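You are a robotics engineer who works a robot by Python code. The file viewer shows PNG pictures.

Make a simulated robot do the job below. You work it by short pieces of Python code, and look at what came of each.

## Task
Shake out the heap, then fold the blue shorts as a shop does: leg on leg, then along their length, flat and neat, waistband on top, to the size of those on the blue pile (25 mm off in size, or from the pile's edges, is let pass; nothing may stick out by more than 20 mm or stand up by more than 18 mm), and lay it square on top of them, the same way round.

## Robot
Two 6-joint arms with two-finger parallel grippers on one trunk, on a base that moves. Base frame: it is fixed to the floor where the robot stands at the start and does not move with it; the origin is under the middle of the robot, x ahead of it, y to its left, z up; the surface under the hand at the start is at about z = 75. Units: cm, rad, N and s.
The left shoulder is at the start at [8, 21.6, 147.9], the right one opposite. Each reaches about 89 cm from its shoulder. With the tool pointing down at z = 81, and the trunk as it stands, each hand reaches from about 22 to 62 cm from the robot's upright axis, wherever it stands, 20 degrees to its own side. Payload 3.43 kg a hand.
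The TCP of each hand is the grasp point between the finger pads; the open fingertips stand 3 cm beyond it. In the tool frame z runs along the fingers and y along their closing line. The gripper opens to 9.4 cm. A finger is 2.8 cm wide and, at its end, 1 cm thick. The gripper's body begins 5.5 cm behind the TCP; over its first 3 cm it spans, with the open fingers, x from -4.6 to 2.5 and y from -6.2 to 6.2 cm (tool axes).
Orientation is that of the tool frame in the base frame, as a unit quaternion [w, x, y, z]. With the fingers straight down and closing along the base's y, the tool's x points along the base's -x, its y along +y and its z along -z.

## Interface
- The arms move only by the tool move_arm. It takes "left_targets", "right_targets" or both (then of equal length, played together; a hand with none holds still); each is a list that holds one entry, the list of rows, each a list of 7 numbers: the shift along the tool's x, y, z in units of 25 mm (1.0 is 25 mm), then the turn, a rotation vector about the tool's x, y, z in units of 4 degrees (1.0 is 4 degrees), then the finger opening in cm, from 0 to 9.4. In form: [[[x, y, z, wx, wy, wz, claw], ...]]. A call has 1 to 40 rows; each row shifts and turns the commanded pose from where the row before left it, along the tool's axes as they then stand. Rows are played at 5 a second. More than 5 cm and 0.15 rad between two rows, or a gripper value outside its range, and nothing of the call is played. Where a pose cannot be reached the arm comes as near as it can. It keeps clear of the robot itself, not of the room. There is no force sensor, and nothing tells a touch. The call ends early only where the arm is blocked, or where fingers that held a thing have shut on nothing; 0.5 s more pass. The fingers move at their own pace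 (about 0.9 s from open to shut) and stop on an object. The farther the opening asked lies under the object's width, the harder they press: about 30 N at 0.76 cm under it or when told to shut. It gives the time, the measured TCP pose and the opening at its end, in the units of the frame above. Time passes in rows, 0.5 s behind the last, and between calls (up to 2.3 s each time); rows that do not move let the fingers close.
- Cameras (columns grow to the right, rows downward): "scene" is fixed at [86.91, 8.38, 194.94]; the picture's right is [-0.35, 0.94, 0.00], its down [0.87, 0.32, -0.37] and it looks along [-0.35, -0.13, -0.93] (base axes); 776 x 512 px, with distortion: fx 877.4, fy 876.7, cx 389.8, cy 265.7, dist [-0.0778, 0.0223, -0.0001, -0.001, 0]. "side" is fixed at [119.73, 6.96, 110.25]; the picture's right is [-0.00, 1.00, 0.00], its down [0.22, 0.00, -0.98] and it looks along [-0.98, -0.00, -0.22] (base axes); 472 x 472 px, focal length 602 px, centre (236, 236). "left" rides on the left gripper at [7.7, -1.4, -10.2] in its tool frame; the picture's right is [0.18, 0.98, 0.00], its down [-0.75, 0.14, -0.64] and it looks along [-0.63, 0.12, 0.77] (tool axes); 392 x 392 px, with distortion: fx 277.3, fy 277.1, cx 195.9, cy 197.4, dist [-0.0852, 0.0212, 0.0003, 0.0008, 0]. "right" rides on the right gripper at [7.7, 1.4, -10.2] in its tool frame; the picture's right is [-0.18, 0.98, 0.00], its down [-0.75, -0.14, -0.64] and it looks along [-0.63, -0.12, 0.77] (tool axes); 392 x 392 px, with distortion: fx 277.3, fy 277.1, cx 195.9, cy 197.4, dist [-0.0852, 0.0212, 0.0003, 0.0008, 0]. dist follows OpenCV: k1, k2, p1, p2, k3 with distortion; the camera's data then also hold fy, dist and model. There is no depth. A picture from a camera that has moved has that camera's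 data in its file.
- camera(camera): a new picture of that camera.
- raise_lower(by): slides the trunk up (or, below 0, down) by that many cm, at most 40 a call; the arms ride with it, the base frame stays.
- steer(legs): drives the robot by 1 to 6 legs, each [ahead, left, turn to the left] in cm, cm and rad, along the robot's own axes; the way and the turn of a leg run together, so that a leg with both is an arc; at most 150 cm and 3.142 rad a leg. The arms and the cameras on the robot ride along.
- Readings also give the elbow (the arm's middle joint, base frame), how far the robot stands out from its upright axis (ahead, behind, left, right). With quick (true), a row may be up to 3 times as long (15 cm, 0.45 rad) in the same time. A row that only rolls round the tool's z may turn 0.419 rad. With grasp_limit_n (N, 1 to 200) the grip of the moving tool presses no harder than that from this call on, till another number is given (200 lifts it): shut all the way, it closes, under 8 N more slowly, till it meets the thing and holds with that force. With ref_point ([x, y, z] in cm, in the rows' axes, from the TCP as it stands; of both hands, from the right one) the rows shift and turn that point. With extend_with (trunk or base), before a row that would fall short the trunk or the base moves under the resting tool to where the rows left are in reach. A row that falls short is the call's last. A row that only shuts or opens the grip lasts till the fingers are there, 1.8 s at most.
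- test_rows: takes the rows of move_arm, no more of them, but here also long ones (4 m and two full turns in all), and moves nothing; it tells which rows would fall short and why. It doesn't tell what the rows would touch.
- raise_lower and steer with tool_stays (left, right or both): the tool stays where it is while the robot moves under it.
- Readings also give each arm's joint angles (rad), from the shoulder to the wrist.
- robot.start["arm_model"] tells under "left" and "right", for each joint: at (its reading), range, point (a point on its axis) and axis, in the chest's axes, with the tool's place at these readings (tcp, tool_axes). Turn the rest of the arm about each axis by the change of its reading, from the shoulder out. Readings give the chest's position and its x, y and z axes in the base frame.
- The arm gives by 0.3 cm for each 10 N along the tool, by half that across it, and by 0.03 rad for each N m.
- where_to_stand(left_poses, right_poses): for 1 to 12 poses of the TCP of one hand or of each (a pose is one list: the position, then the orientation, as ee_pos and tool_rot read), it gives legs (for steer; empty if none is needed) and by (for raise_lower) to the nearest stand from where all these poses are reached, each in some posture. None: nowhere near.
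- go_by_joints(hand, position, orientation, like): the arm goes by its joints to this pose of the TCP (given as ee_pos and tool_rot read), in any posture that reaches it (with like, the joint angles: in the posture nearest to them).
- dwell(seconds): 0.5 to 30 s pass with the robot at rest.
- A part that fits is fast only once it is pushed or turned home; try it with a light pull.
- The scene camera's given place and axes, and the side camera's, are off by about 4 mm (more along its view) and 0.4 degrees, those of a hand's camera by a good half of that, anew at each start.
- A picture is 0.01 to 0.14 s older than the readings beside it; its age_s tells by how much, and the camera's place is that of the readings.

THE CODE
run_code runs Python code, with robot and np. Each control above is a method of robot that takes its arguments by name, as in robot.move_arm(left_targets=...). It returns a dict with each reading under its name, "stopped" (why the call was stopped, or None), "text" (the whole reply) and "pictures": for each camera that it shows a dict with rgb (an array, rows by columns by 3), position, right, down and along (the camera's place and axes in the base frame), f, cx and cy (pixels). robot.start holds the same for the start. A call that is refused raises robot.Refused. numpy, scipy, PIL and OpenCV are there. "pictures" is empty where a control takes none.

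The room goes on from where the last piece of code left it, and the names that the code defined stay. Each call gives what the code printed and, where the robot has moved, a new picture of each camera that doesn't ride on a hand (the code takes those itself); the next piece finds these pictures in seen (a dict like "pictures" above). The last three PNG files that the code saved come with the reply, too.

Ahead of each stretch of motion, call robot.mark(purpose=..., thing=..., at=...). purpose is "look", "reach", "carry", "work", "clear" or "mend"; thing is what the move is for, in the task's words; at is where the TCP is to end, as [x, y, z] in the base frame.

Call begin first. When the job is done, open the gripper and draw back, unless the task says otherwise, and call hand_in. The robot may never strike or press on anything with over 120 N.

Request:
begin()

```text
The code runs in /workdir/runs/start0.
clock: 0.0
left_ee_pos: [59.23, 25.43, 106.61]
left_tool_rot: [-0.002, -0.002, 1.0, 0.0]
left_opening: 9.39
left_joint angles: [0.075, 0.504, 0.0, 1.473, 0.0, -1.979, -0.072]
left_elbow: [28.7, 23.1, 118.0]
right_ee_pos: [42.55, -17.81, 99.5]
right_tool_rot: [0.0, 0.002, 1.0, -0.001]
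right_opening: 9.39
right_joint angles: [-0.108, 0.005, 0.0, 1.946, -0.002, -1.951, 0.112]
right_elbow: [11.8, -21.1, 111.7]
trunk travel left (down, up): [-81.0, 3.0]
robot x, y, heading: [-0.0, 0.24, -0.005]
stands out: [64.0, 33.0, 32.0, 30.0]
chest position: [0.03, 0.0, 147.89]
chest axes: [[1.0, 0.0, -0.0002], [0.0, 1.0, 0.0], [0.0002, 0.0, 1.0]]
at 0 s; pictures: scene, side
```

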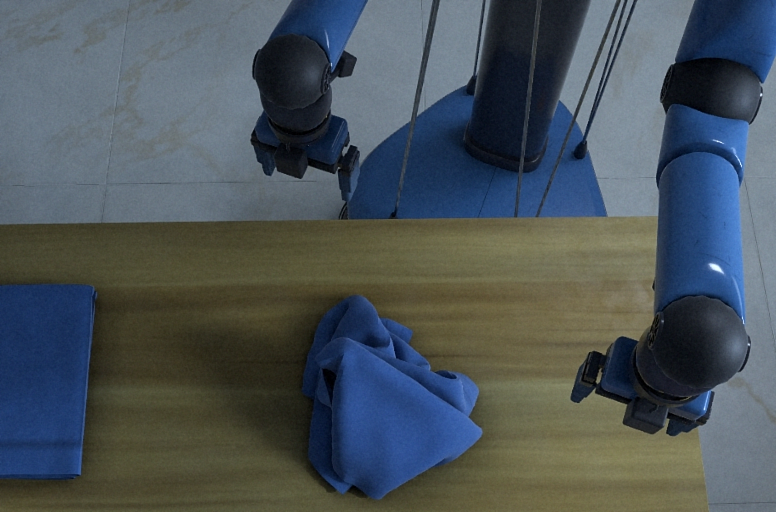

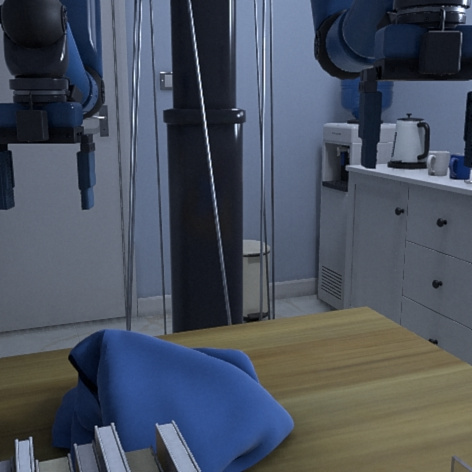

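```python
import numpy as np, cv2, json
from PIL import Image
print(robot.start.keys())
for k,v in robot.start.items():
    if k not in('pictures',): print(k, v)
P={}
for c in ['scene','side','left','right']:
    r=robot.camera(camera=c)
    P[c]=r['pictures'][c]
    print(c,{k:v for k,v in P[c].items() if k!='rgb'})
Image.fromarray(P['scene']['rgb']).resize((1552,1024),Image.LANCZOS).save('a.png')
Image.fromarray(np.hstack([P['left']['rgb'],P['right']['rgb']])).resize((1568,784),Image.LANCZOS).save('b.png')
```

```text
dict_keys(['stopped', 'text', 'clock', 'left_ee_pos', 'left_tool_rot', 'left_opening', 'left_joint angles', 'left_elbow', 'right_ee_pos', 'right_tool_rot', 'right_opening', 'right_joint angles', 'right_elbow', 'trunk travel left (down, up)', 'robot x, y, heading', 'stands out', 'chest position', 'chest axes', 'pictures', 'arm_model'])
stopped None
text clock: 0.0
left_ee_pos: [59.23, 25.43, 106.61]
left_tool_rot: [-0.002, -0.002, 1.0, 0.0]
left_opening: 9.39
left_joint angles: [0.075, 0.504, 0.0, 1.473, 0.0, -1.979, -0.072]
left_elbow: [28.7, 23.1, 118.0]
right_ee_pos: [42.55, -17.81, 99.5]
right_tool_rot: [0.0, 0.002, 1.0, -0.001]
right_opening: 9.39
right_joint angles: [-0.108, 0.005, 0.0, 1.946, -0.002, -1.951, 0.112]
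right_elbow: [11.8, -21.1, 111.7]
trunk travel left (down, up): [-81.0, 3.0]
robot x, y, heading: [-0.0, 0.24, -0.005]
stands out: [64.0, 33.0, 32.0, 30.0]
chest position: [0.03, 0.0, 147.89]
chest axes: [[1.0, 0.0, -0.0002], [0.0, 1.0, 0.0], [0.0002, 0.0, 1.0]]
clock 0.0
left_ee_pos [59.23, 25.43, 106.61]
left_tool_rot [-0.002, -0.002, 1.0, 0.0]
left_opening 9.39
left_joint angles [0.075, 0.504, 0.0, 1.473, 0.0, -1.979, -0.072]
left_elbow [28.7, 23.1, 118.0]
right_ee_pos [42.55, -17.81, 99.5]
right_tool_rot [0.0, 0.002, 1.0, -0.001]
right_opening 9.39
right_joint angles [-0.108, 0.005, 0.0, 1.946, -0.002, -1.951, 0.112]
right_elbow [11.8, -21.1, 111.7]
trunk travel left (down, up) [-81.0, 3.0]
robot x, y, heading [-0.0, 0.24, -0.005]
stands out [64.0, 33.0, 32.0, 30.0]
chest position [0.03, 0.0, 147.89]
chest axes [[1.0, 0.0, -0.0002], [0.0, 1.0, 0.0], [0.0002, 0.0, 1.0]]
arm_model {'left': {'at': [0.0754, 0.50492, 0.0, 1.47271, 0.00017, -1.98008, -0.07208], 'range': [[-1.8675, 1.8675], [-1.15192, 2.16421], [0.0, 0.0], [0.03491, 2.56563], [-2.86234, 2.86234], [-2.00713, 2.00713], [-3.00197, 3.00197]], 'point': [[7.96, 21.56, 10.21], [7.97, 21.56, 0.02], [13.21, 21.96, -9.49], [28.69, 23.12, -29.9], [39.45, 23.94, -29.28], [59.23, 25.43, -20.73], [59.21, 25.43, -27.73]], 'axis': [[-0.0002, 0.0, 1.0], [0.0753, -0.9972, 0.0], [0.0, 0.0, 0.0], [0.0753, -0.9972, 0.0], [-0.9157, -0.0691, -0.3959], [0.0752, -0.9972, 0.0002], [0.0022, 0.0003, 1.0]], 'slides': [False, False, False, False, False, False, False], 'tcp': [59.18, 25.42, -41.23], 'tool_axes': [[-1.0, -0.0032, 0.0022], [-0.0032, 1.0, -0.0003], [-0.0022, -0.0003, -1.0]]}, 'right': {'at': [-0.10873, 0.00471, 0.0, 1.94639, -0.00105, -1.9511, 0.111], 'range': [[-1.8675, 1.8675], [-1.15192, 2.16421], [0.0, 0.0], [0.03491, 2.56563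], [-2.86234, 2.86234], [-2.00713, 2.00713], [-3.00197, 3.00197]], 'point': [[7.96, -21.57, 10.21], [7.97, -21.57, 0.02], [8.02, -21.56, -10.85], [11.82, -21.14, -36.2], [22.57, -19.97, -35.87], [42.5, -17.8, -27.85], [42.5, -17.8, -34.85]], 'axis': [[0.0002, 0.0, -1.0], [0.1084, -0.9941, 0.0], [0.0, 0.0, 0.0], [0.1084, -0.9941, 0.0], [0.923, 0.1007, 0.3714], [0.1081, -0.9941, 0.0009], [0.0003, -0.0009, -1.0]], 'slides': [False, False, False, False, False, False, False], 'tcp': [42.51, -17.82, -48.35], 'tool_axes': [[-1.0, 0.0027, -0.0003], [0.0027, 1.0, -0.0009], [0.0003, -0.0009, -1.0]]}}
scene {'position': array([ 86.91,   8.38, 194.94]), 'right': array([-0.3457,  0.9384,  0.    ]), 'down': array([ 0.8707,  0.3207, -0.3729]), 'along': array([-0.3499, -0.1289, -0.9279]), 'f': 877.4, 'cx': 389.8, 'cy': 265.7, 'fy': 876.7, 'dist': array([-0.0778,  0.0223, -0.0001, -0.001 ,  0.    ]), 'model': 'radial', 'age_s': 0.126}
side {'position': array([119.73,   6.96, 110.25]), 'right': array([-0.0038,  1.    ,  0.    ]), 'down': array([ 2.183e-01,  8.000e-04, -9.759e-01]), 'along': array([-0.9759, -0.0038, -0.2183]), 'f': 602.3, 'cx': 236.0, 'cy': 236.0, 'age_s': 0.105}
left {'position': array([ 51.58,  24.05, 116.83]), 'right': array([-1.860e-01,  9.825e-01, -7.000e-04]), 'down': array([0.755 , 0.1434, 0.6398]), 'along': array([ 0.6287,  0.1184, -0.7685]), 'f': 277.3, 'cx': 195.9, 'cy': 197.4, 'fy': 277.1, 'dist': array([-0.0852,  0.0212,  0.0003,  0.0008,  0.    ]), 'model': 'radial', 'age_s': 0.115}
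right {'position': array([ 34.89, -16.44, 109.68]), 'right': array([ 0.188 ,  0.9822, -0.0018]), 'down': array([ 0.7533, -0.143 ,  0.6419]), 'along': array([ 0.6303, -0.1221, -0.7667]), 'f': 277.3, 'cx': 195.9, 'cy': 197.4, 'fy': 277.1, 'dist': array([-0.0852,  0.0212,  0.0003,  0.0008,  0.    ]), 'model': 'radial', 'age_s': 0.12}
at 0 s; pictures: a.png, b.png
```

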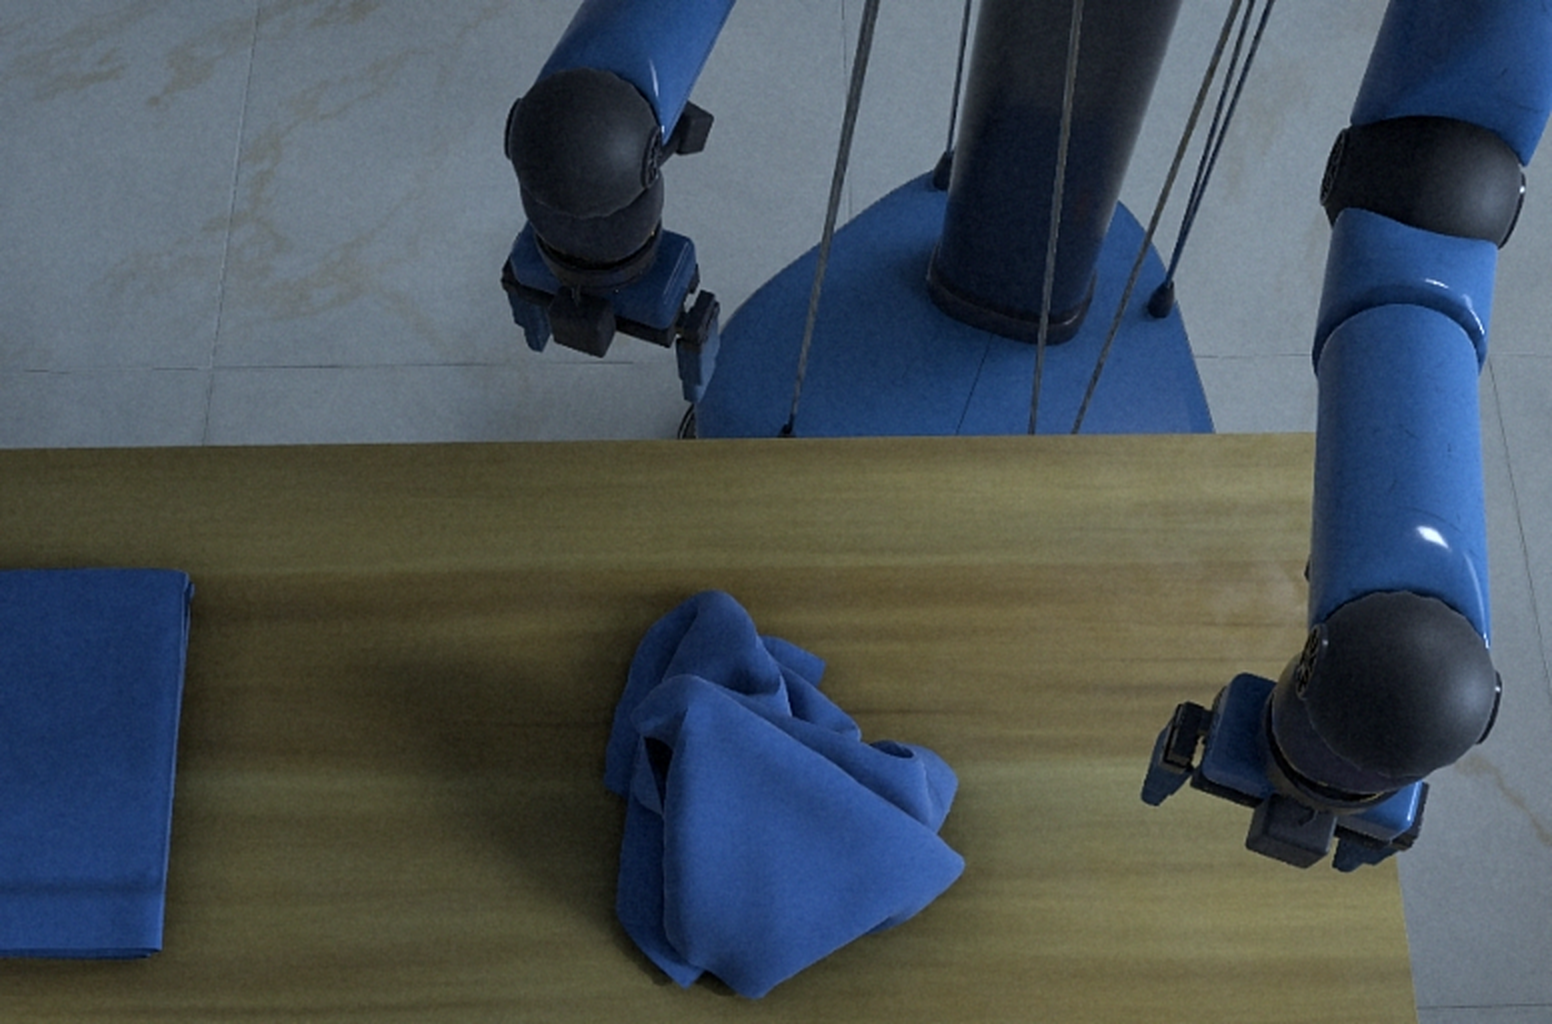

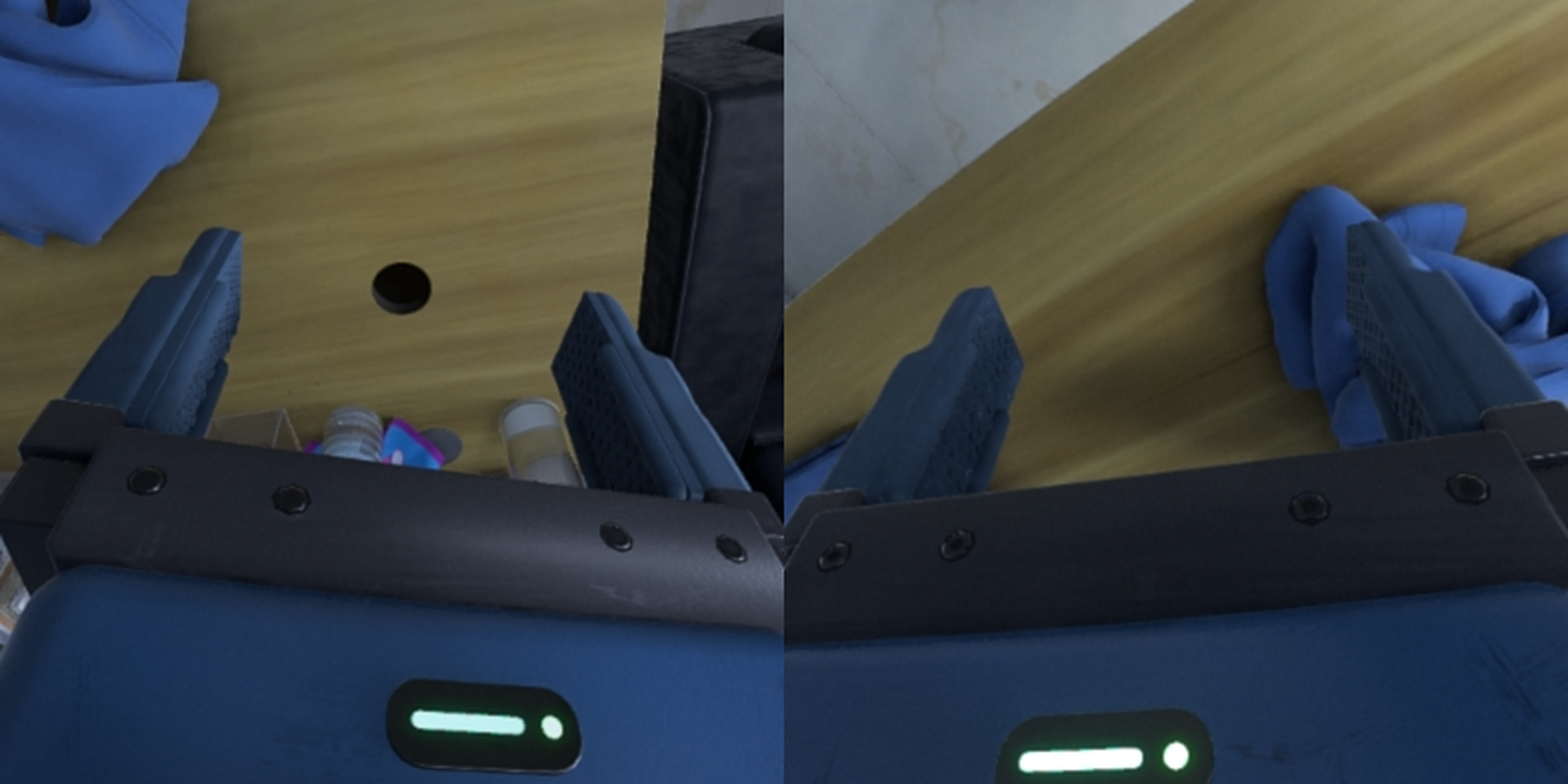

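```python
from scipy.spatial.transform import Rotation as Rot
def Kd(p):
    K=np.array([[p['f'],0,p['cx']],[0,p.get('fy',p['f']),p['cy']],[0,0,1.]])
    d=np.array(p.get('dist',np.zeros(5)),float)
    return K,d
def Rc(p): return np.array([p['right'],p['down'],p['along']],float)
def proj(p,X):
    X=np.atleast_2d(np.array(X,float)); K,d=Kd(p)
    Y=(X-p['position'])@Rc(p).T
    x=Y[:,0]/Y[:,2]; y=Y[:,1]/Y[:,2]; r2=x*x+y*y
    rad=1+d[0]*r2+d[1]*r2*r2+d[4]*r2**3
    xd=x*rad+2*d[2]*x*y+d[3]*(r2+2*x*x); yd=y*rad+d[2]*(r2+2*y*y)+2*d[3]*x*y
    uv=np.stack([K[0,0]*xd+K[0,2],K[1,1]*yd+K[1,2]],1)
    uv[(Y[:,2]<=0)|(r2>2.5)]=-1e4
    return uv
def ray(p,uv):
    K,d=Kd(p); uv=np.atleast_2d(np.array(uv,float))
    n=cv2.undistortPointsIter(uv.reshape(-1,1,2),K,d,None,None,(3,50,1e-9)).reshape(-1,2)
    D=np.c_[n,np.ones(len(n))]@Rc(p)
    return D/np.linalg.norm(D,axis=1,keepdims=True)
def onz(p,uv,z=75.):
    D=ray(p,uv); o=np.array(p['position'],float)
    return o+D*((z-o[2])/D[:,2])[:,None]
def tri(obs):
    A=np.zeros((3,3)); b=np.zeros(3); L=[]
    for p,uv in obs:
        d=ray(p,uv)[0]; M=np.eye(3)-np.outer(d,d); A+=M; b+=M@p['position']; L.append((M,np.array(p['position'])))
    X=np.linalg.solve(A,b)
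    return X,[round(float(np.linalg.norm(M@(X-o))),2) for M,o in L]
np.set_printoptions(precision=2,suppress=True,linewidth=150)
s=P['scene']
print('near edge',onz(s,[[0,224.5],[350,219],[655,216]]))
print('left edge',onz(s,[[699,432],[709,510]]))
print('pile',onz(s,[[0,285],[95,285],[80,475],[0,477]],77))
print('heap',onz(s,[[357,296],[303,395],[308,455],[378,499],[482,432],[479,390]],76))
print('table corner side',onz(P['side'],[[367,306],[0,356],[471,378]]))
print(tri([(s,[481,432]),(P['side'],[294,425]),(P['left'],[109,44])]))
print(tri([(s,[412,332]),(P['right'],[(1465-784)/2,103])]))
print(tri([(s,[378,499]),(P['left'],[48,122])]))
print('left cam',onz(P['left'],[[200,144],[332,10],[320,160],[175,205],[265,200],[130,205]]))
```

```text
near edge [[ 55.85 -66.32  75.  ]
 [ 36.64 -16.53  75.  ]
 [ 20.1   26.74  75.  ]]
left edge [[50.19 40.53 75.  ]
 [60.09 44.28 75.  ]]
pile [[ 64.9  -60.19  77.  ]
 [ 60.01 -46.99  77.  ]
 [ 85.1  -36.44  77.  ]
 [ 89.25 -46.52  77.  ]]
heap [[ 48.11 -10.95  76.  ]
 [ 64.29 -12.73  76.  ]
 [ 71.73  -8.97  76.  ]
 [ 73.92   1.93  76.  ]
 [ 60.65  12.1   76.  ]
 [ 55.22   9.88  76.  ]]
table corner side [[ 18.63  29.68  75.  ]
 [ 40.22 -26.82  75.  ]
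 [ 46.94  37.35  75.  ]]
(array([60.71, 12.92, 75.89]), [0.95, 0.24, 0.91])
(array([50.54, -1.44, 76.61]), [0.23, 0.23])
(array([74.27,  2.62, 74.58]), [0.91, 0.91])
left cam [[74.08 28.98 75.  ]
 [51.34 41.95 75.  ]
 [73.07 50.71 75.  ]
 [88.54 26.74 75.  ]
 [83.9  44.11 75.  ]
 [90.25 17.79 75.  ]]
at 0 s; pictures: none, as the robot has not moved
```

```python
TH=np.radians(21.0)
eV=np.array([np.cos(TH),np.sin(TH),0]); eU=np.array([-np.sin(TH),np.cos(TH),0]); eZ=np.array([0,0,1.])
# table frame T: (a=ahead, l=left, z)
RT=np.stack([eV,eU,eZ],1)
def T2B(t): return np.array(t,float)@RT.T
def B2T(b): return np.array(b,float)@RT
def ortho(p,z=75.,ar=(20,100),lr=(-100,30),sc=10,grid=True,gain=1.0):
    # picture as scene cam sees it: down = ahead (a), right = left (l)
    a=np.arange(ar[0],ar[1],1/sc); l=np.arange(lr[0],lr[1],1/sc)
    A,L=np.meshgrid(a,l,indexing='ij')
    X=T2B(np.stack([A.ravel(),L.ravel(),np.full(A.size,z)],1))
    uv=proj(p,X).astype(np.float32).reshape(A.shape+(2,))
    im=cv2.remap(np.ascontiguousarray(p['rgb']),uv[...,0],uv[...,1],cv2.INTER_CUBIC)
    im=np.clip(im.astype(float)*gain,0,255).astype(np.uint8)
    if grid:
        ov=im.copy()
        for aa in range(int(np.ceil(ar[0]/5)*5),int(ar[1]),5):
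            y=int(round((aa-ar[0])*sc)); cv2.line(ov,(0,y),(im.shape[1],y),(255,255,255),1)
        for ll in range(int(np.ceil(lr[0]/5)*5),int(lr[1]),5):
            x=int(round((ll-lr[0])*sc)); cv2.line(ov,(x,0),(x,im.shape[0]),(255,255,255),1)
        im=cv2.addWeighted(ov,0.18,im,0.82,0)
        for aa in range(int(np.ceil(ar[0]/5)*5),int(ar[1]),5):
            cv2.putText(im,str(aa),(2,int((aa-ar[0])*sc)+4),0,0.4,(255,255,0),1)
        for ll in range(int(np.ceil(lr[0]/5)*5),int(lr[1]),5):
            cv2.putText(im,str(ll),(int((ll-lr[0])*sc)-12,12),0,0.4,(255,255,0),1)
    return im
def save(im,n): Image.fromarray(im).save(n)
def zoom(p,box,k=4,gain=1.0):
    im=p['rgb'][box[1]:box[3],box[0]:box[2]]
    im=cv2.resize(im,None,fx=k,fy=k,interpolation=cv2.INTER_CUBIC)
    return np.clip(im.astype(float)*gain,0,255).astype(np.uint8)
def avgcam(c,n=4):
    ps=[robot.camera(camera=c)['pictures'][c] for i in range(n)]
    p=dict(ps[-1]); p['rgb']=np.mean([q['rgb'] for q in ps],0).round().astype(np.uint8); return p
s=avgcam('scene',6); sd=avgcam('side',4)
save(ortho(s,75,(20,80),(-90,30),12,gain=1.4),'a.png')
save(zoom(s,(280,275,500,512),5,1.7),'b.png')
save(zoom(sd,(0,280,472,472),3,1.5),'c.png')
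```

```text
at 0 s; pictures: a.png, b.png, c.png
```

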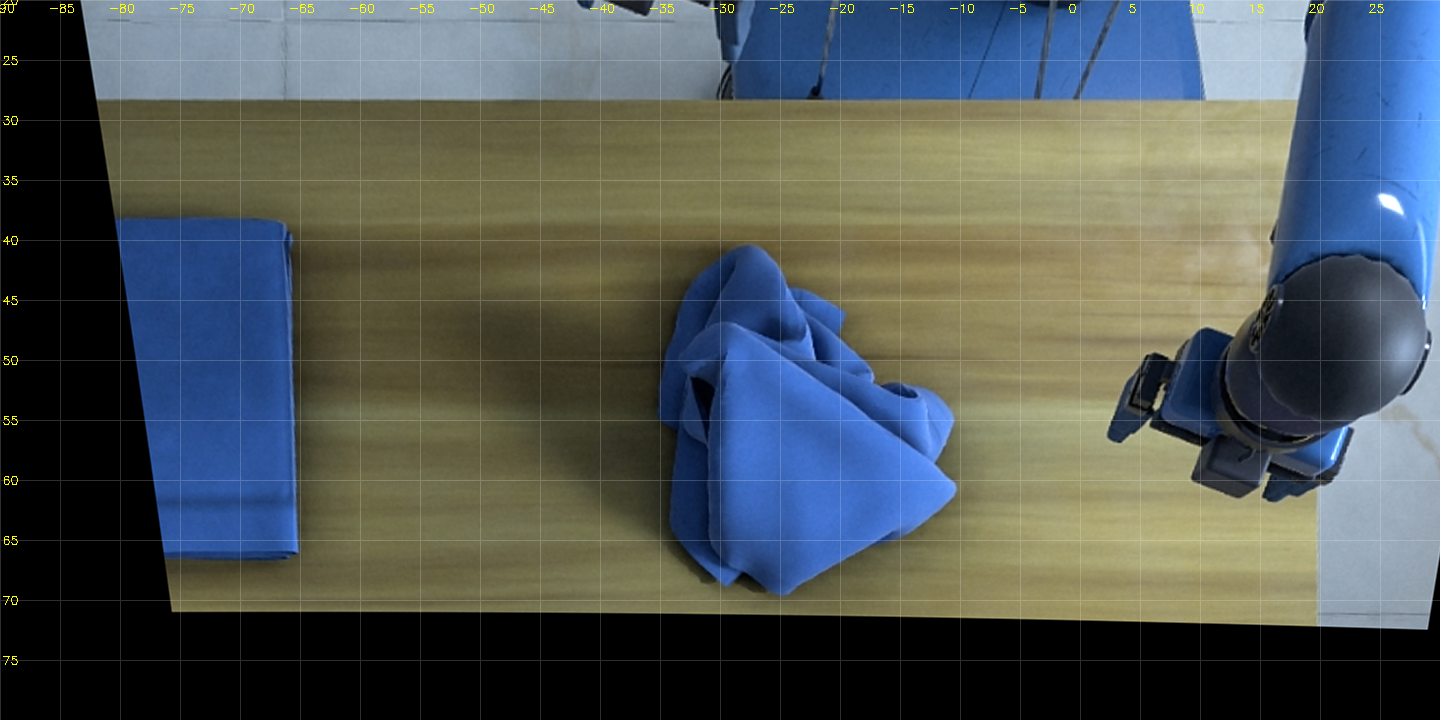

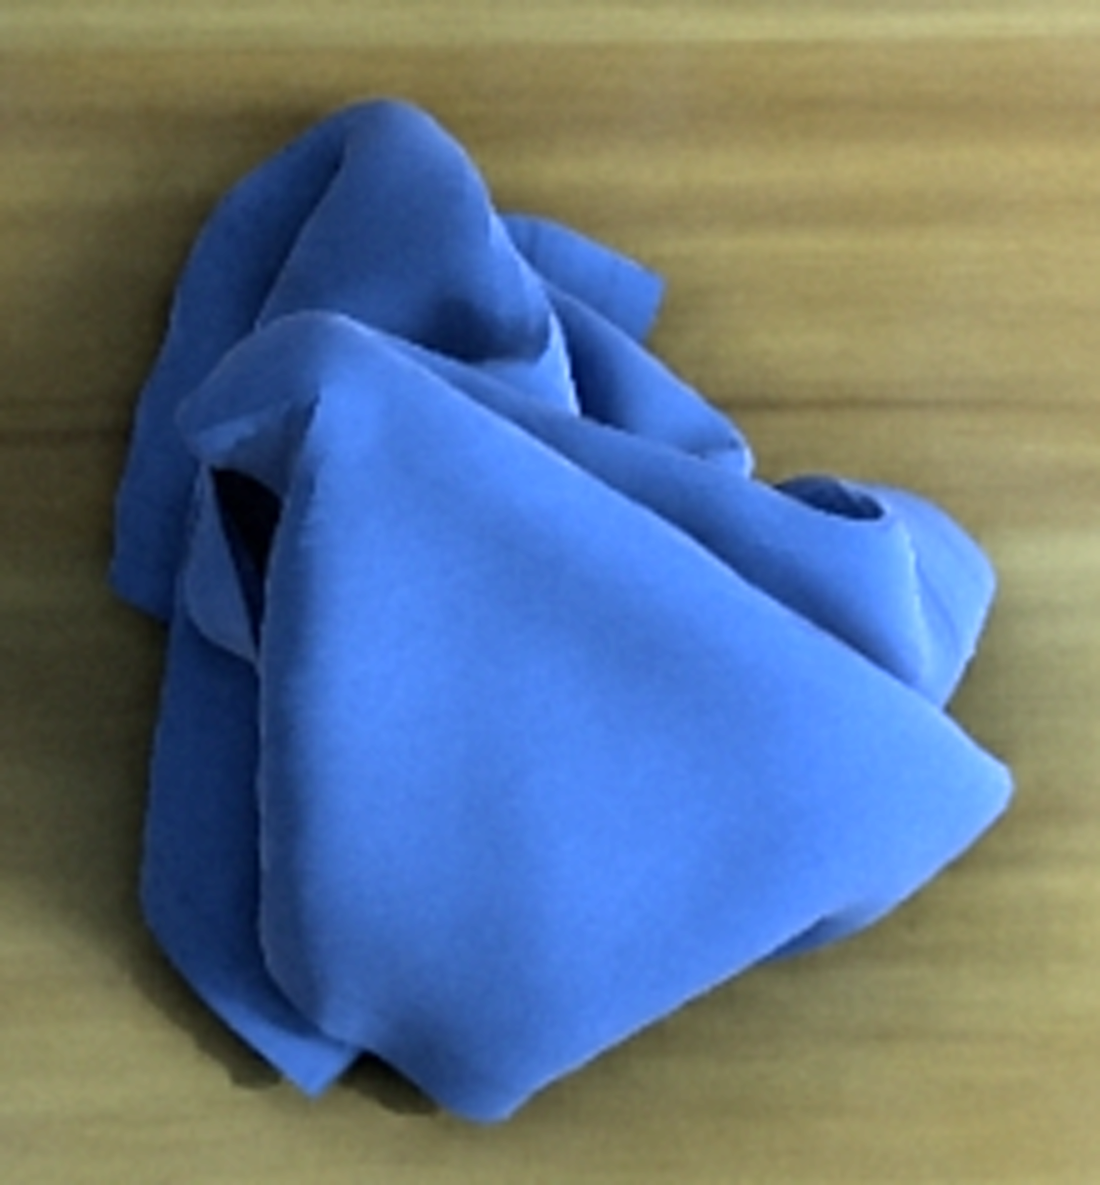

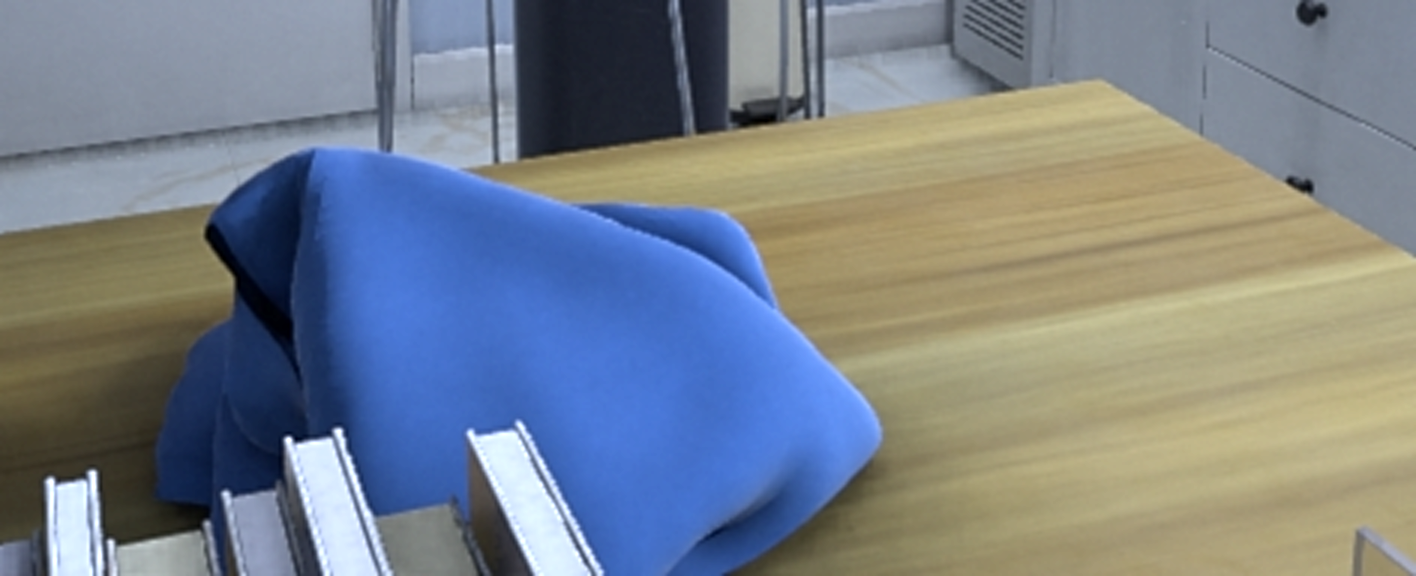

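```python
def enh(im,sig=12,amt=3.0):
    g=im[...,2].astype(float)+1
    lg=np.log(g); b=cv2.GaussianBlur(lg,(0,0),sig)
    return np.clip(128+amt*255*(lg-b),0,255).astype(np.uint8)
s=avgcam('scene',16); L0=avgcam('left',8); R0=avgcam('right',8)
save(enh(zoom(s,(280,275,500,512),5),15,2),'a.png')
save(np.hstack([zoom(L0,(0,0,150,150),5,1.3),zoom(R0,(230,80,380,230),5,1.5)]),'b.png')
save(np.hstack([zoom(s,(0,270,120,490),5,1.8),np.dstack([enh(zoom(s,(0,270,120,490),5),15,2)]*3)]),'c.png')
print(B2T(tri([(s,[280+320/5,275+395/5]),(sd,[315/3,280+152/3])])[0]),tri([(s,[280+320/5,275+395/5]),(sd,[315/3,280+152/3])]))
```

```text
[ 52.74 -28.39  86.43] (array([59.42, -7.61, 86.43]), [0.38, 0.38])
at 0 s; pictures: a.png, b.png, c.png
```

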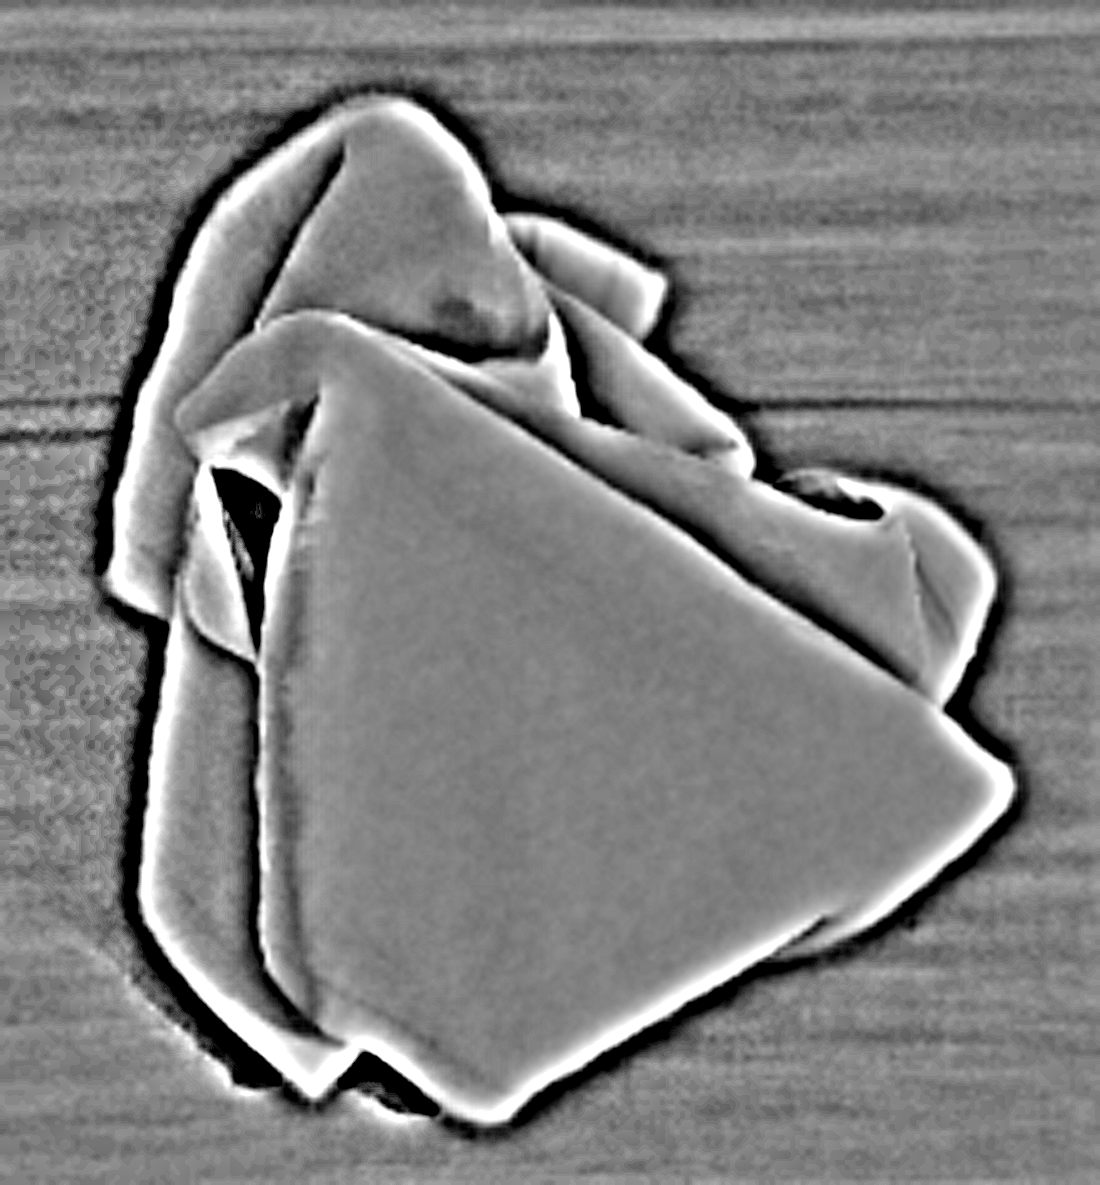

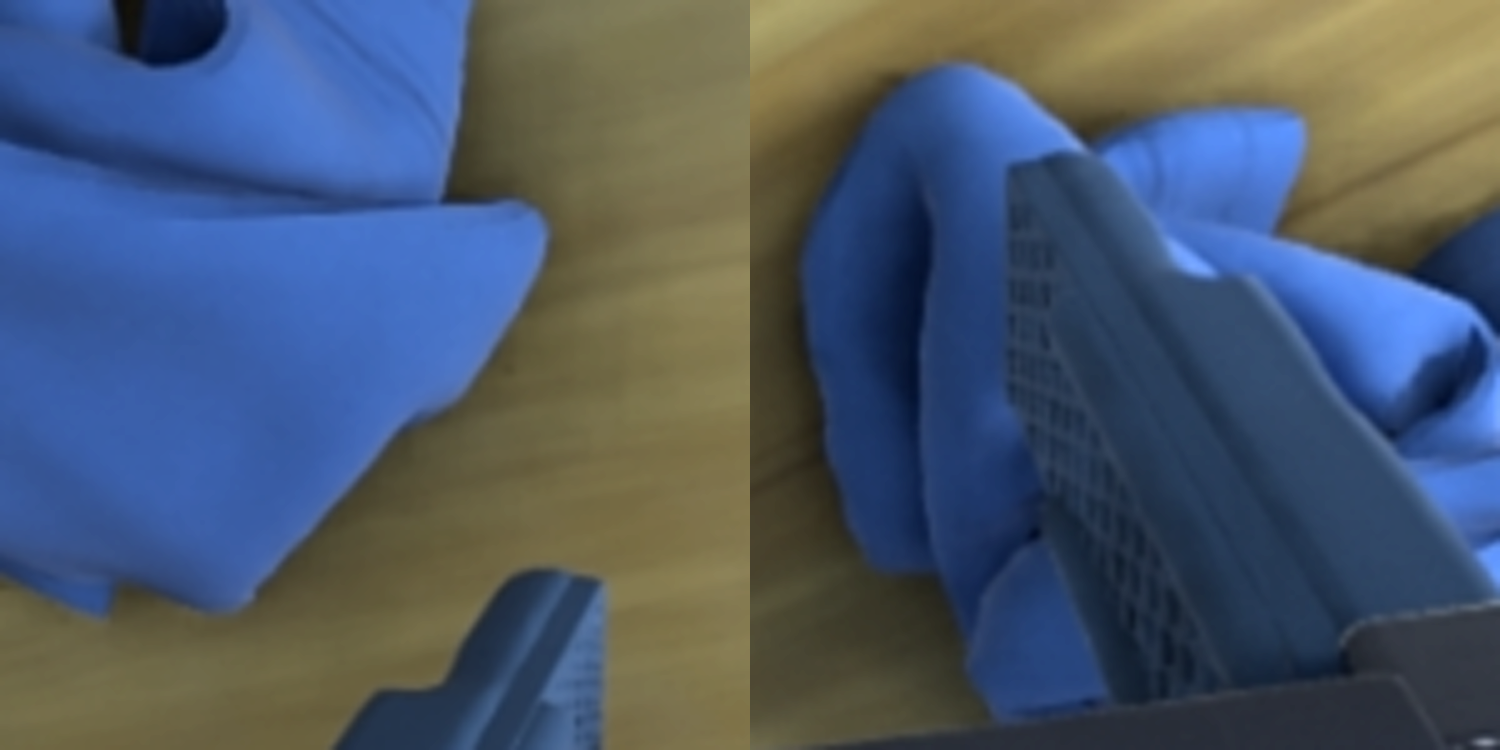

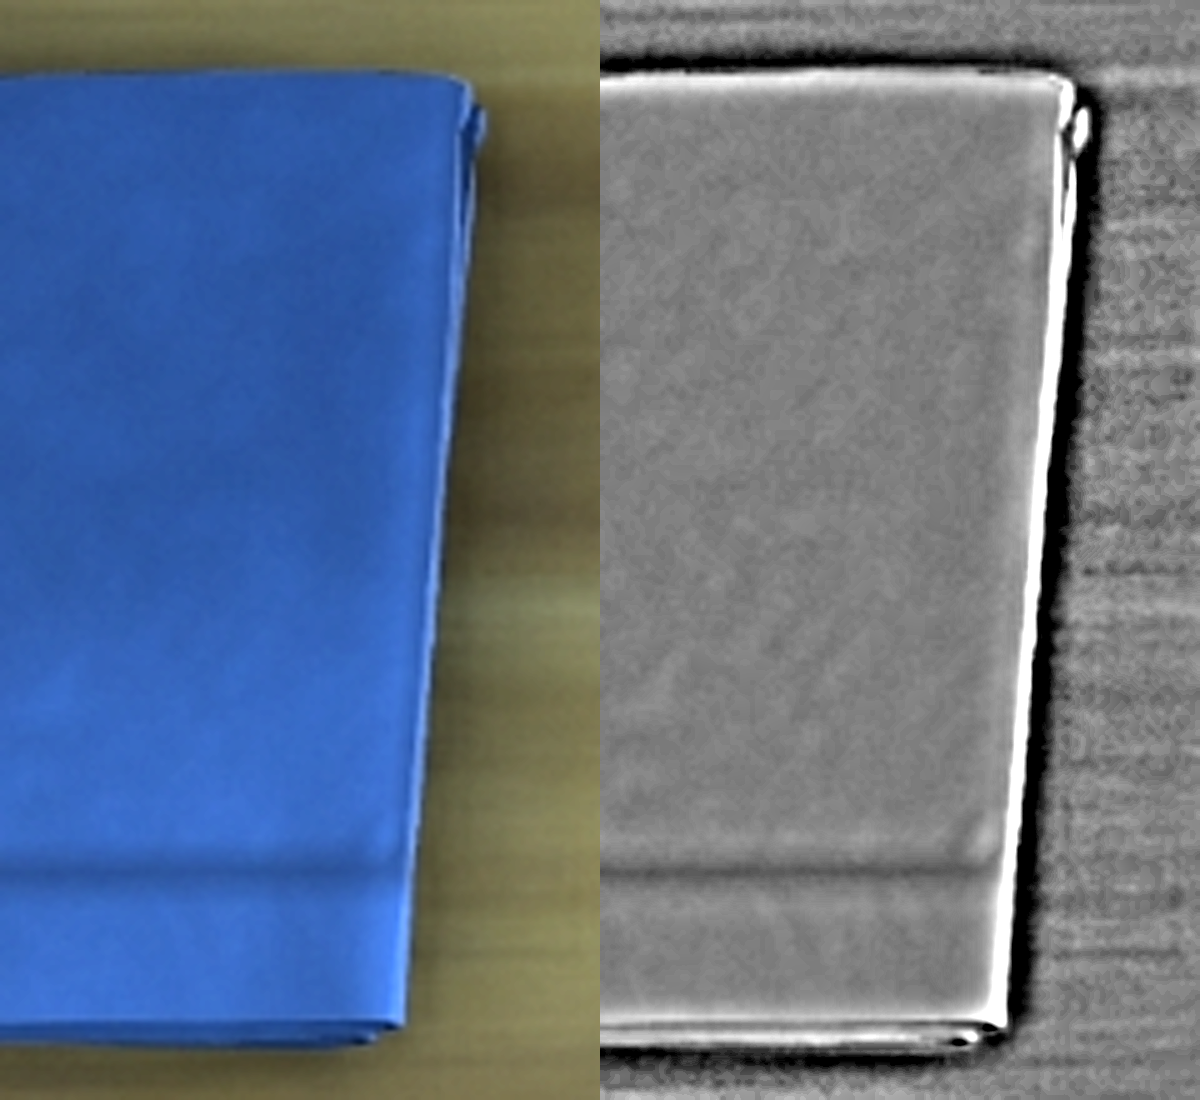

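```python
from scipy.optimize import least_squares
AM=robot.start['arm_model']
JI=[0,1,3,4,5,6]
def fk(h,q):
    m=AM[h]; R=np.eye(3); t=np.zeros(3); pts=[]
    for i in JI:
        ax=np.array(m['axis'][i]); ax=ax/np.linalg.norm(ax); p=np.array(m['point'][i])
        pts.append(R@p+t)
        Ri=Rot.from_rotvec(ax*(q[i]-m['at'][i])).as_matrix()
        t=R@(p-Ri@p)+t; R=R@Ri
    return R@np.array(m['tcp'])+t, R@np.array(m['tool_axes']).T, pts
def ik(h,p,Rm,q0=None):
    m=AM[h]; q0=np.array(m['at'] if q0 is None else q0,float)
    lo=np.array([m['range'][i][0] for i in JI]); hi=np.array([m['range'][i][1] for i in JI])
    def f(x):
        q=q0.copy(); q[JI]=x; pp,RR,_=fk(h,q)
        return np.r_[pp-p,30*Rot.from_matrix(RR@Rm.T).as_rotvec()]
    r=least_squares(f,np.clip(q0[JI],lo+1e-4,hi-1e-4),bounds=(lo,hi),max_nfev=60)
    q=q0.copy(); q[JI]=r.x
    return q,np.linalg.norm(r.fun)
RD=np.array([[-1,0,0],[0,1,0],[0,0,-1.]])
def RZ(d): return Rot.from_euler('z',d,degrees=True).as_matrix()
def RY(d): return Rot.from_euler('y',d,degrees=True).as_matrix()
def RX(d): return Rot.from_euler('x',d,degrees=True).as_matrix()
# reach in the arm's plane: rows = TCP height below chest, tilt forward
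for tilt in (0,20,45,70,90):
    print('tilt',tilt)
    for dz in (-75,-70,-60,-50,-40,-30,-20,-10,0):
        ok=[];q=None
        for x in range(20,100,3):
            qq,e=ik('left',np.array([x,21.56,dz]),RY(-tilt)@RD,q)
            if e<0.1: ok.append(x); q=qq
        print('  dz',dz,(ok[0],ok[-1]) if ok else None,end=';')
    print()
save(ortho(L0,75,(30,110),(-50,40),10,gain=1.2),'a.png')
```

```text
tilt 0
  dz -75 (20, 47);  dz -70 (20, 53);  dz -60 (20, 62);  dz -50 (20, 68);  dz -40 (62, 71);  dz -30 (71, 74);  dz -20 (74, 74);  dz -10 None;  dz 0 None;
tilt 20
  dz -75 (20, 53);  dz -70 (20, 59);  dz -60 (20, 68);  dz -50 (20, 74);  dz -40 (32, 80);  dz -30 (62, 80);  dz -20 (71, 83);  dz -10 (77, 80);  dz 0 (77, 80);
tilt 45
  dz -75 (20, 53);  dz -70 (20, 62);  dz -60 (20, 71);  dz -50 (20, 80);  dz -40 (32, 86);  dz -30 (47, 89);  dz -20 (50, 89);  dz -10 (65, 89);  dz 0 (71, 89);
tilt 70
  dz -75 (20, 35);  dz -70 (20, 53);  dz -60 (20, 68);  dz -50 (20, 80);  dz -40 (26, 86);  dz -30 (41, 89);  dz -20 (53, 92);  dz -10 (56, 95);  dz 0 (56, 95);
tilt 90
  dz -75 None;  dz -70 None;  dz -60 (20, 59);  dz -50 (20, 74);  dz -40 (23, 83);  dz -30 (29, 89);  dz -20 (47, 92);  dz -10 (56, 95);  dz 0 (56, 95);
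at 0 s; pictures: a.png
```

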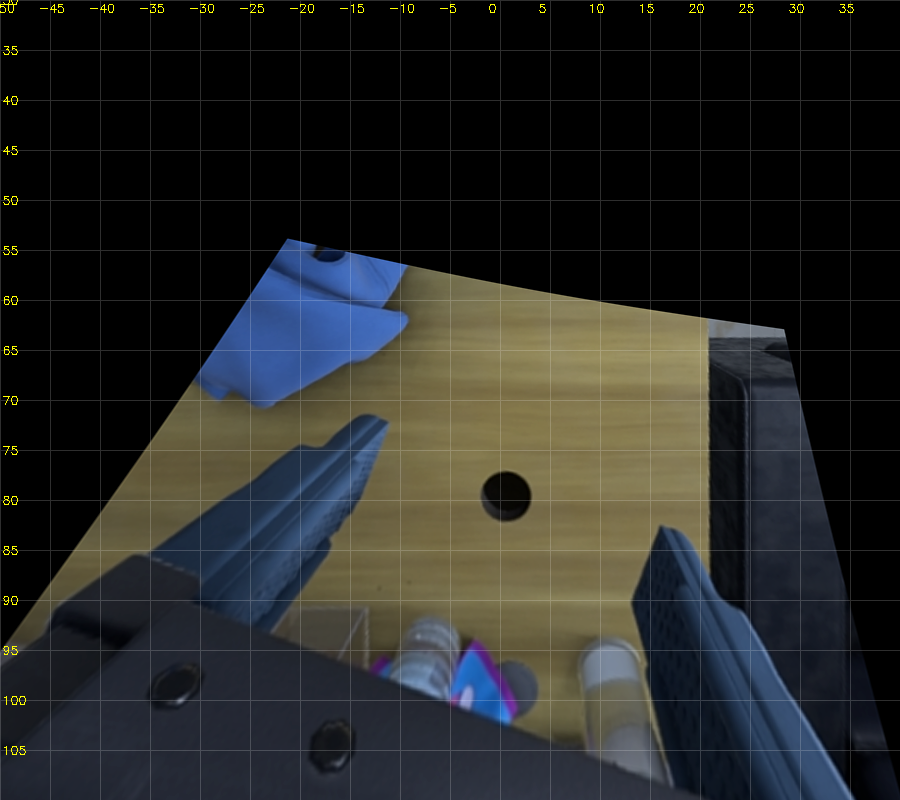

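```python
def q2R(q): return Rot.from_quat([q[1],q[2],q[3],q[0]]).as_matrix()
def R2q(Rm):
    x,y,z,w=Rot.from_matrix(Rm).as_quat(); return [w,x,y,z]
def tips(st,h,w=0.8):
    p=np.array(st[h+'_ee_pos']); Rm=q2R(st[h+'_tool_rot']); o=st[h+'_opening']/2
    return np.array([p+Rm@np.array([sx*w,sy*(o+t),3.0]) for sy in(-1,1) for t in (0,1) for sx in(-1,1)])
def zmark(p,box,k,pts,gain=1.8):
    im=zoom(p,box,k,gain).copy()
    for u,v in proj(p,pts):
        cv2.circle(im,(int((u+.5-box[0])*k),int((v+.5-box[1])*k)),2,(255,0,0),-1)
    return im
st0=robot.start
tl=tips(st0,'left'); tr=tips(st0,'right')
save(np.vstack([np.hstack([zmark(s,(560,360,720,450),5,tl,2.2),zmark(s,(230,125,390,215),5,tr,2.2)]),np.hstack([zmark(sd,(312,100,472,190),5,tl),zmark(sd,(0,140,160,230),5,tr)])]),'a.png')
save(np.hstack([zmark(L0,(60,90,330,220),3,tl),zmark(R0,(60,90,330,220),3,tr)]),'b.png')
```

```text
at 0 s; pictures: a.png, b.png
```

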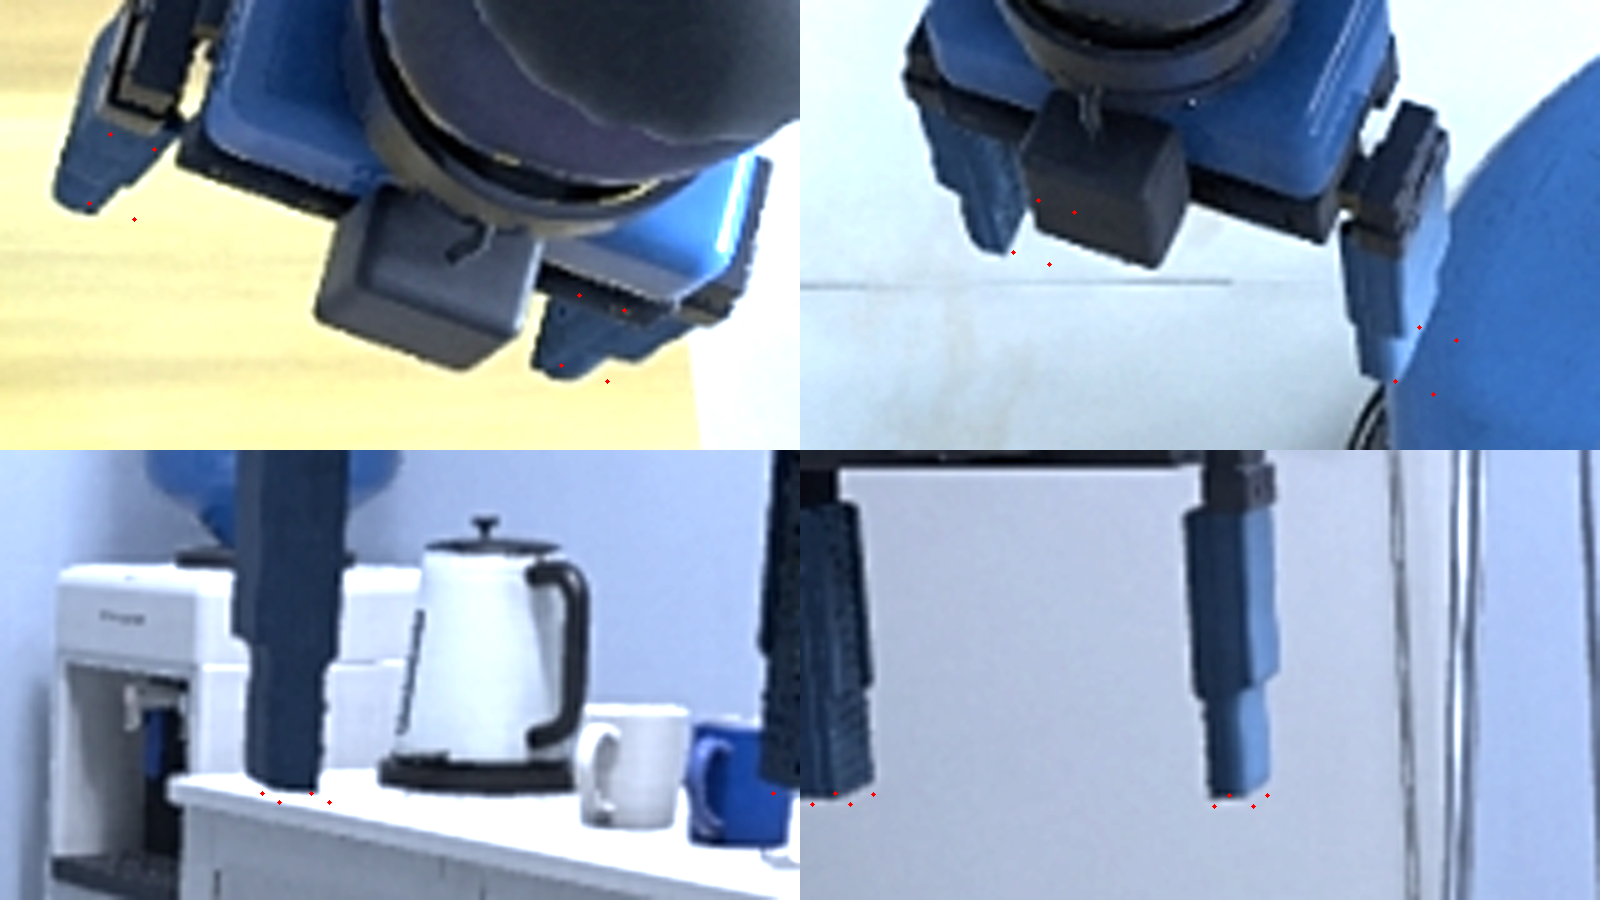

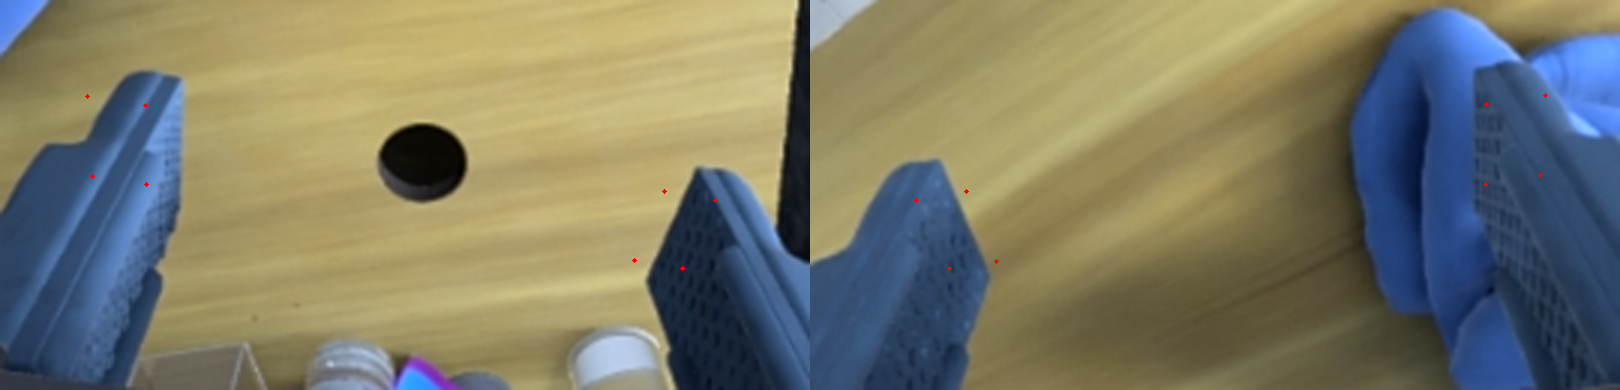

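```python
obsH={'left':[((1,-1),(181,78)),((1,1),(697,168)),((-1,1),(648,279))],'right':[((1,-1),(130,161)),((-1,-1),(179,276)),((1,1),(665,70))]}
RAW={'left':L0,'right':R0}
def applyH(p,x):
    q=dict(p); Rm=Rc(p); q['position']=np.array(p['position'])+x[:3]@Rm
    R2=Rot.from_rotvec(np.radians(x[3:6])).as_matrix()@Rm
    q['right'],q['down'],q['along']=R2; return q
def res(x):
    r=[]
    for i,h in enumerate(['left','right']):
        p=applyH(RAW[h],x[6*i:6*i+6]); pp=np.array(st0[h+'_ee_pos']); Rm=q2R(st0[h+'_tool_rot'])
        for (sx,sy),(u,v) in obsH[h]:
            X=pp+Rm@np.array([sx*x[12],sy*x[13],x[14]])
            r+=list((proj(p,X)[0]-[60+u/3-.5,90+v/3-.5])/0.8)
        r+=list(x[6*i:6*i+3]/0.23)+list(x[6*i+3:6*i+6]/0.23)
    r+=[(x[12]-1.3)/0.3,(x[13]-4.7)/0.1,(x[14]-3)/0.1]
    return np.array(r)
r=least_squares(res,np.r_[np.zeros(12),1.3,4.7,3]); print(r.x,r.fun)
HC={'left':r.x[:6],'right':r.x[6:12]}
def fix(c,p):
    q=dict(p)
    if c=='scene': q['cx']=p['cx']-6.5; q['cy']=p['cy']-5.3
    elif c=='side': q['cx']=p['cx']-1.5; q['cy']=p['cy']-2
    else: q=applyH(p,HC[c])
    return q
def cam(c,n=4): return fix(c,avgcam(c,n))
S0=fix('scene',s); D0=fix('side',sd); L0f=fix('left',L0); R0f=fix('right',R0)
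for o in ([(S0,[481.5,432]),(D0,[294,425]),(L0f,[109,45])],[(S0,[412.5,330.5]),(R0f,[230+(1303-750)/5,80+120/5])],[(S0,[378,499]),(L0f,[48,122])],[(S0,[342.5,494]),(L0f,[21.5,123])]):
    X,e=tri(o); print(B2T(X),e)
for z in (74,75,76):
    print(z,'near edge',B2T(onz(S0,[[0,224.5],[350,219],[655,216]],z))[:,0],B2T(onz(R0f,[[203,0],[0,153]],z))[:,0],B2T(onz(D0,[[367,306.5],[0,357]],z))[:,0],
     'left edge',B2T(onz(S0,[[699,432],[709,510]],z))[:,1],B2T(onz(L0f,[[332,10],[320,160]],z))[:,1])
# stays: plane through two rays in each camera
def line2(p1,a,b,p2,c,d):
    n1=np.cross(*ray(p1,[a,b])); n2=np.cross(*ray(p2,[c,d])); out=[]
    for z in (30,75,110):
        out.append(np.linalg.solve(np.array([n1,n2,[0,0,1]]),[n1@p1['position'],n2@p2['position'],z]))
    return np.array(out)
print(line2(S0,[437,0],[395,214],D0,[137,0],[128,330]))
print(line2(S0,[539,0],[517,216],D0,[190,0],[230,324]))
```

```text
[-0.47  0.05 -0.2  -0.01  0.11  0.08  0.24  0.06  0.21  0.03 -0.1   0.05  1.29  4.68  3.01] [-0.52  0.23  0.3  -0.08 -0.15 -0.15 -2.05  0.22 -0.88 -0.05  0.49  0.33 -0.06  0.26  0.52 -0.03 -0.2  -0.16  1.02  0.28  0.9   0.11 -0.42  0.24
 -0.02 -0.22  0.13]
[61.67 -9.58 76.03] [0.08, 0.06, 0.1]
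[ 47.21 -18.85  76.19] [0.17, 0.17]
[ 70.45 -23.76  75.5 ] [0.13, 0.13]
[ 69.73 -28.48  75.29] [0.15, 0.15]
74 near edge [28.82 28.71 28.79] [29.1  28.91] [26.84 26.69] left edge [21.03 20.97] [20.67 21.07]
75 near edge [29.28 29.17 29.24] [29.04 28.86] [29.26 29.11] left edge [20.67 20.6 ] [20.28 20.66]
76 near edge [29.74 29.63 29.7 ] [28.98 28.8 ] [31.67 31.52] left edge [20.3  20.23] [19.88 20.25]
[[ 25.   -13.96  30.  ]
 [-15.47 -17.8   75.  ]
 [-46.95 -20.78 110.  ]]
[[ 17.58  10.44  30.  ]
 [ 12.39   4.98  75.  ]
 [  8.36   0.74 110.  ]]
at 0 s; pictures: none, as the robot has not moved
```

```python
robot.mark(purpose="reach",thing="heap of blue shorts",at=[69.2,-0.7,106.6])
st=robot.steer(legs=[[10.0,-26.1,0.0]])
print(st['text'])
S1=cam('scene',6); D1=cam('side',3); L1=cam('left',4); R1=cam('right',6)
save(np.hstack([zoom(L1,(0,0,392,392),2,1.2),zoom(R1,(0,0,392,392),2,1.4)]),'a.png')
save(ortho(R1,77,(25,85),(-110,-40),14,gain=1.5),'b.png')
```

```text
clock: 2.6
left_ee_pos: [69.58, -1.99, 106.58]
left_tool_rot: [-0.002, 0.004, 1.0, 0.001]
left_opening: 9.39
left_joint angles: [0.075, 0.506, 0.0, 1.471, 0.0, -1.979, -0.072]
left_elbow: [39.0, -3.8, 118.0]
right_ee_pos: [52.38, -45.02, 99.47]
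right_tool_rot: [-0.001, 0.007, 1.0, 0.0]
right_opening: 9.39
right_joint angles: [-0.108, 0.005, 0.0, 1.946, -0.002, -1.951, 0.112]
right_elbow: [21.6, -47.9, 111.7]
trunk travel left (down, up): [-81.0, 3.0]
robot x, y, heading: [9.74, -26.73, -0.012]
stands out: [64.0, 40.0, 38.0, 38.0]
chest position: [10.09, -26.78, 147.89]
chest axes: [[0.9999, -0.0114, -0.0007], [0.0114, 0.9999, 0.0011], [0.0007, -0.0011, 1.0]]
at 3 s; pictures: scene, side, a.png, b.png
```

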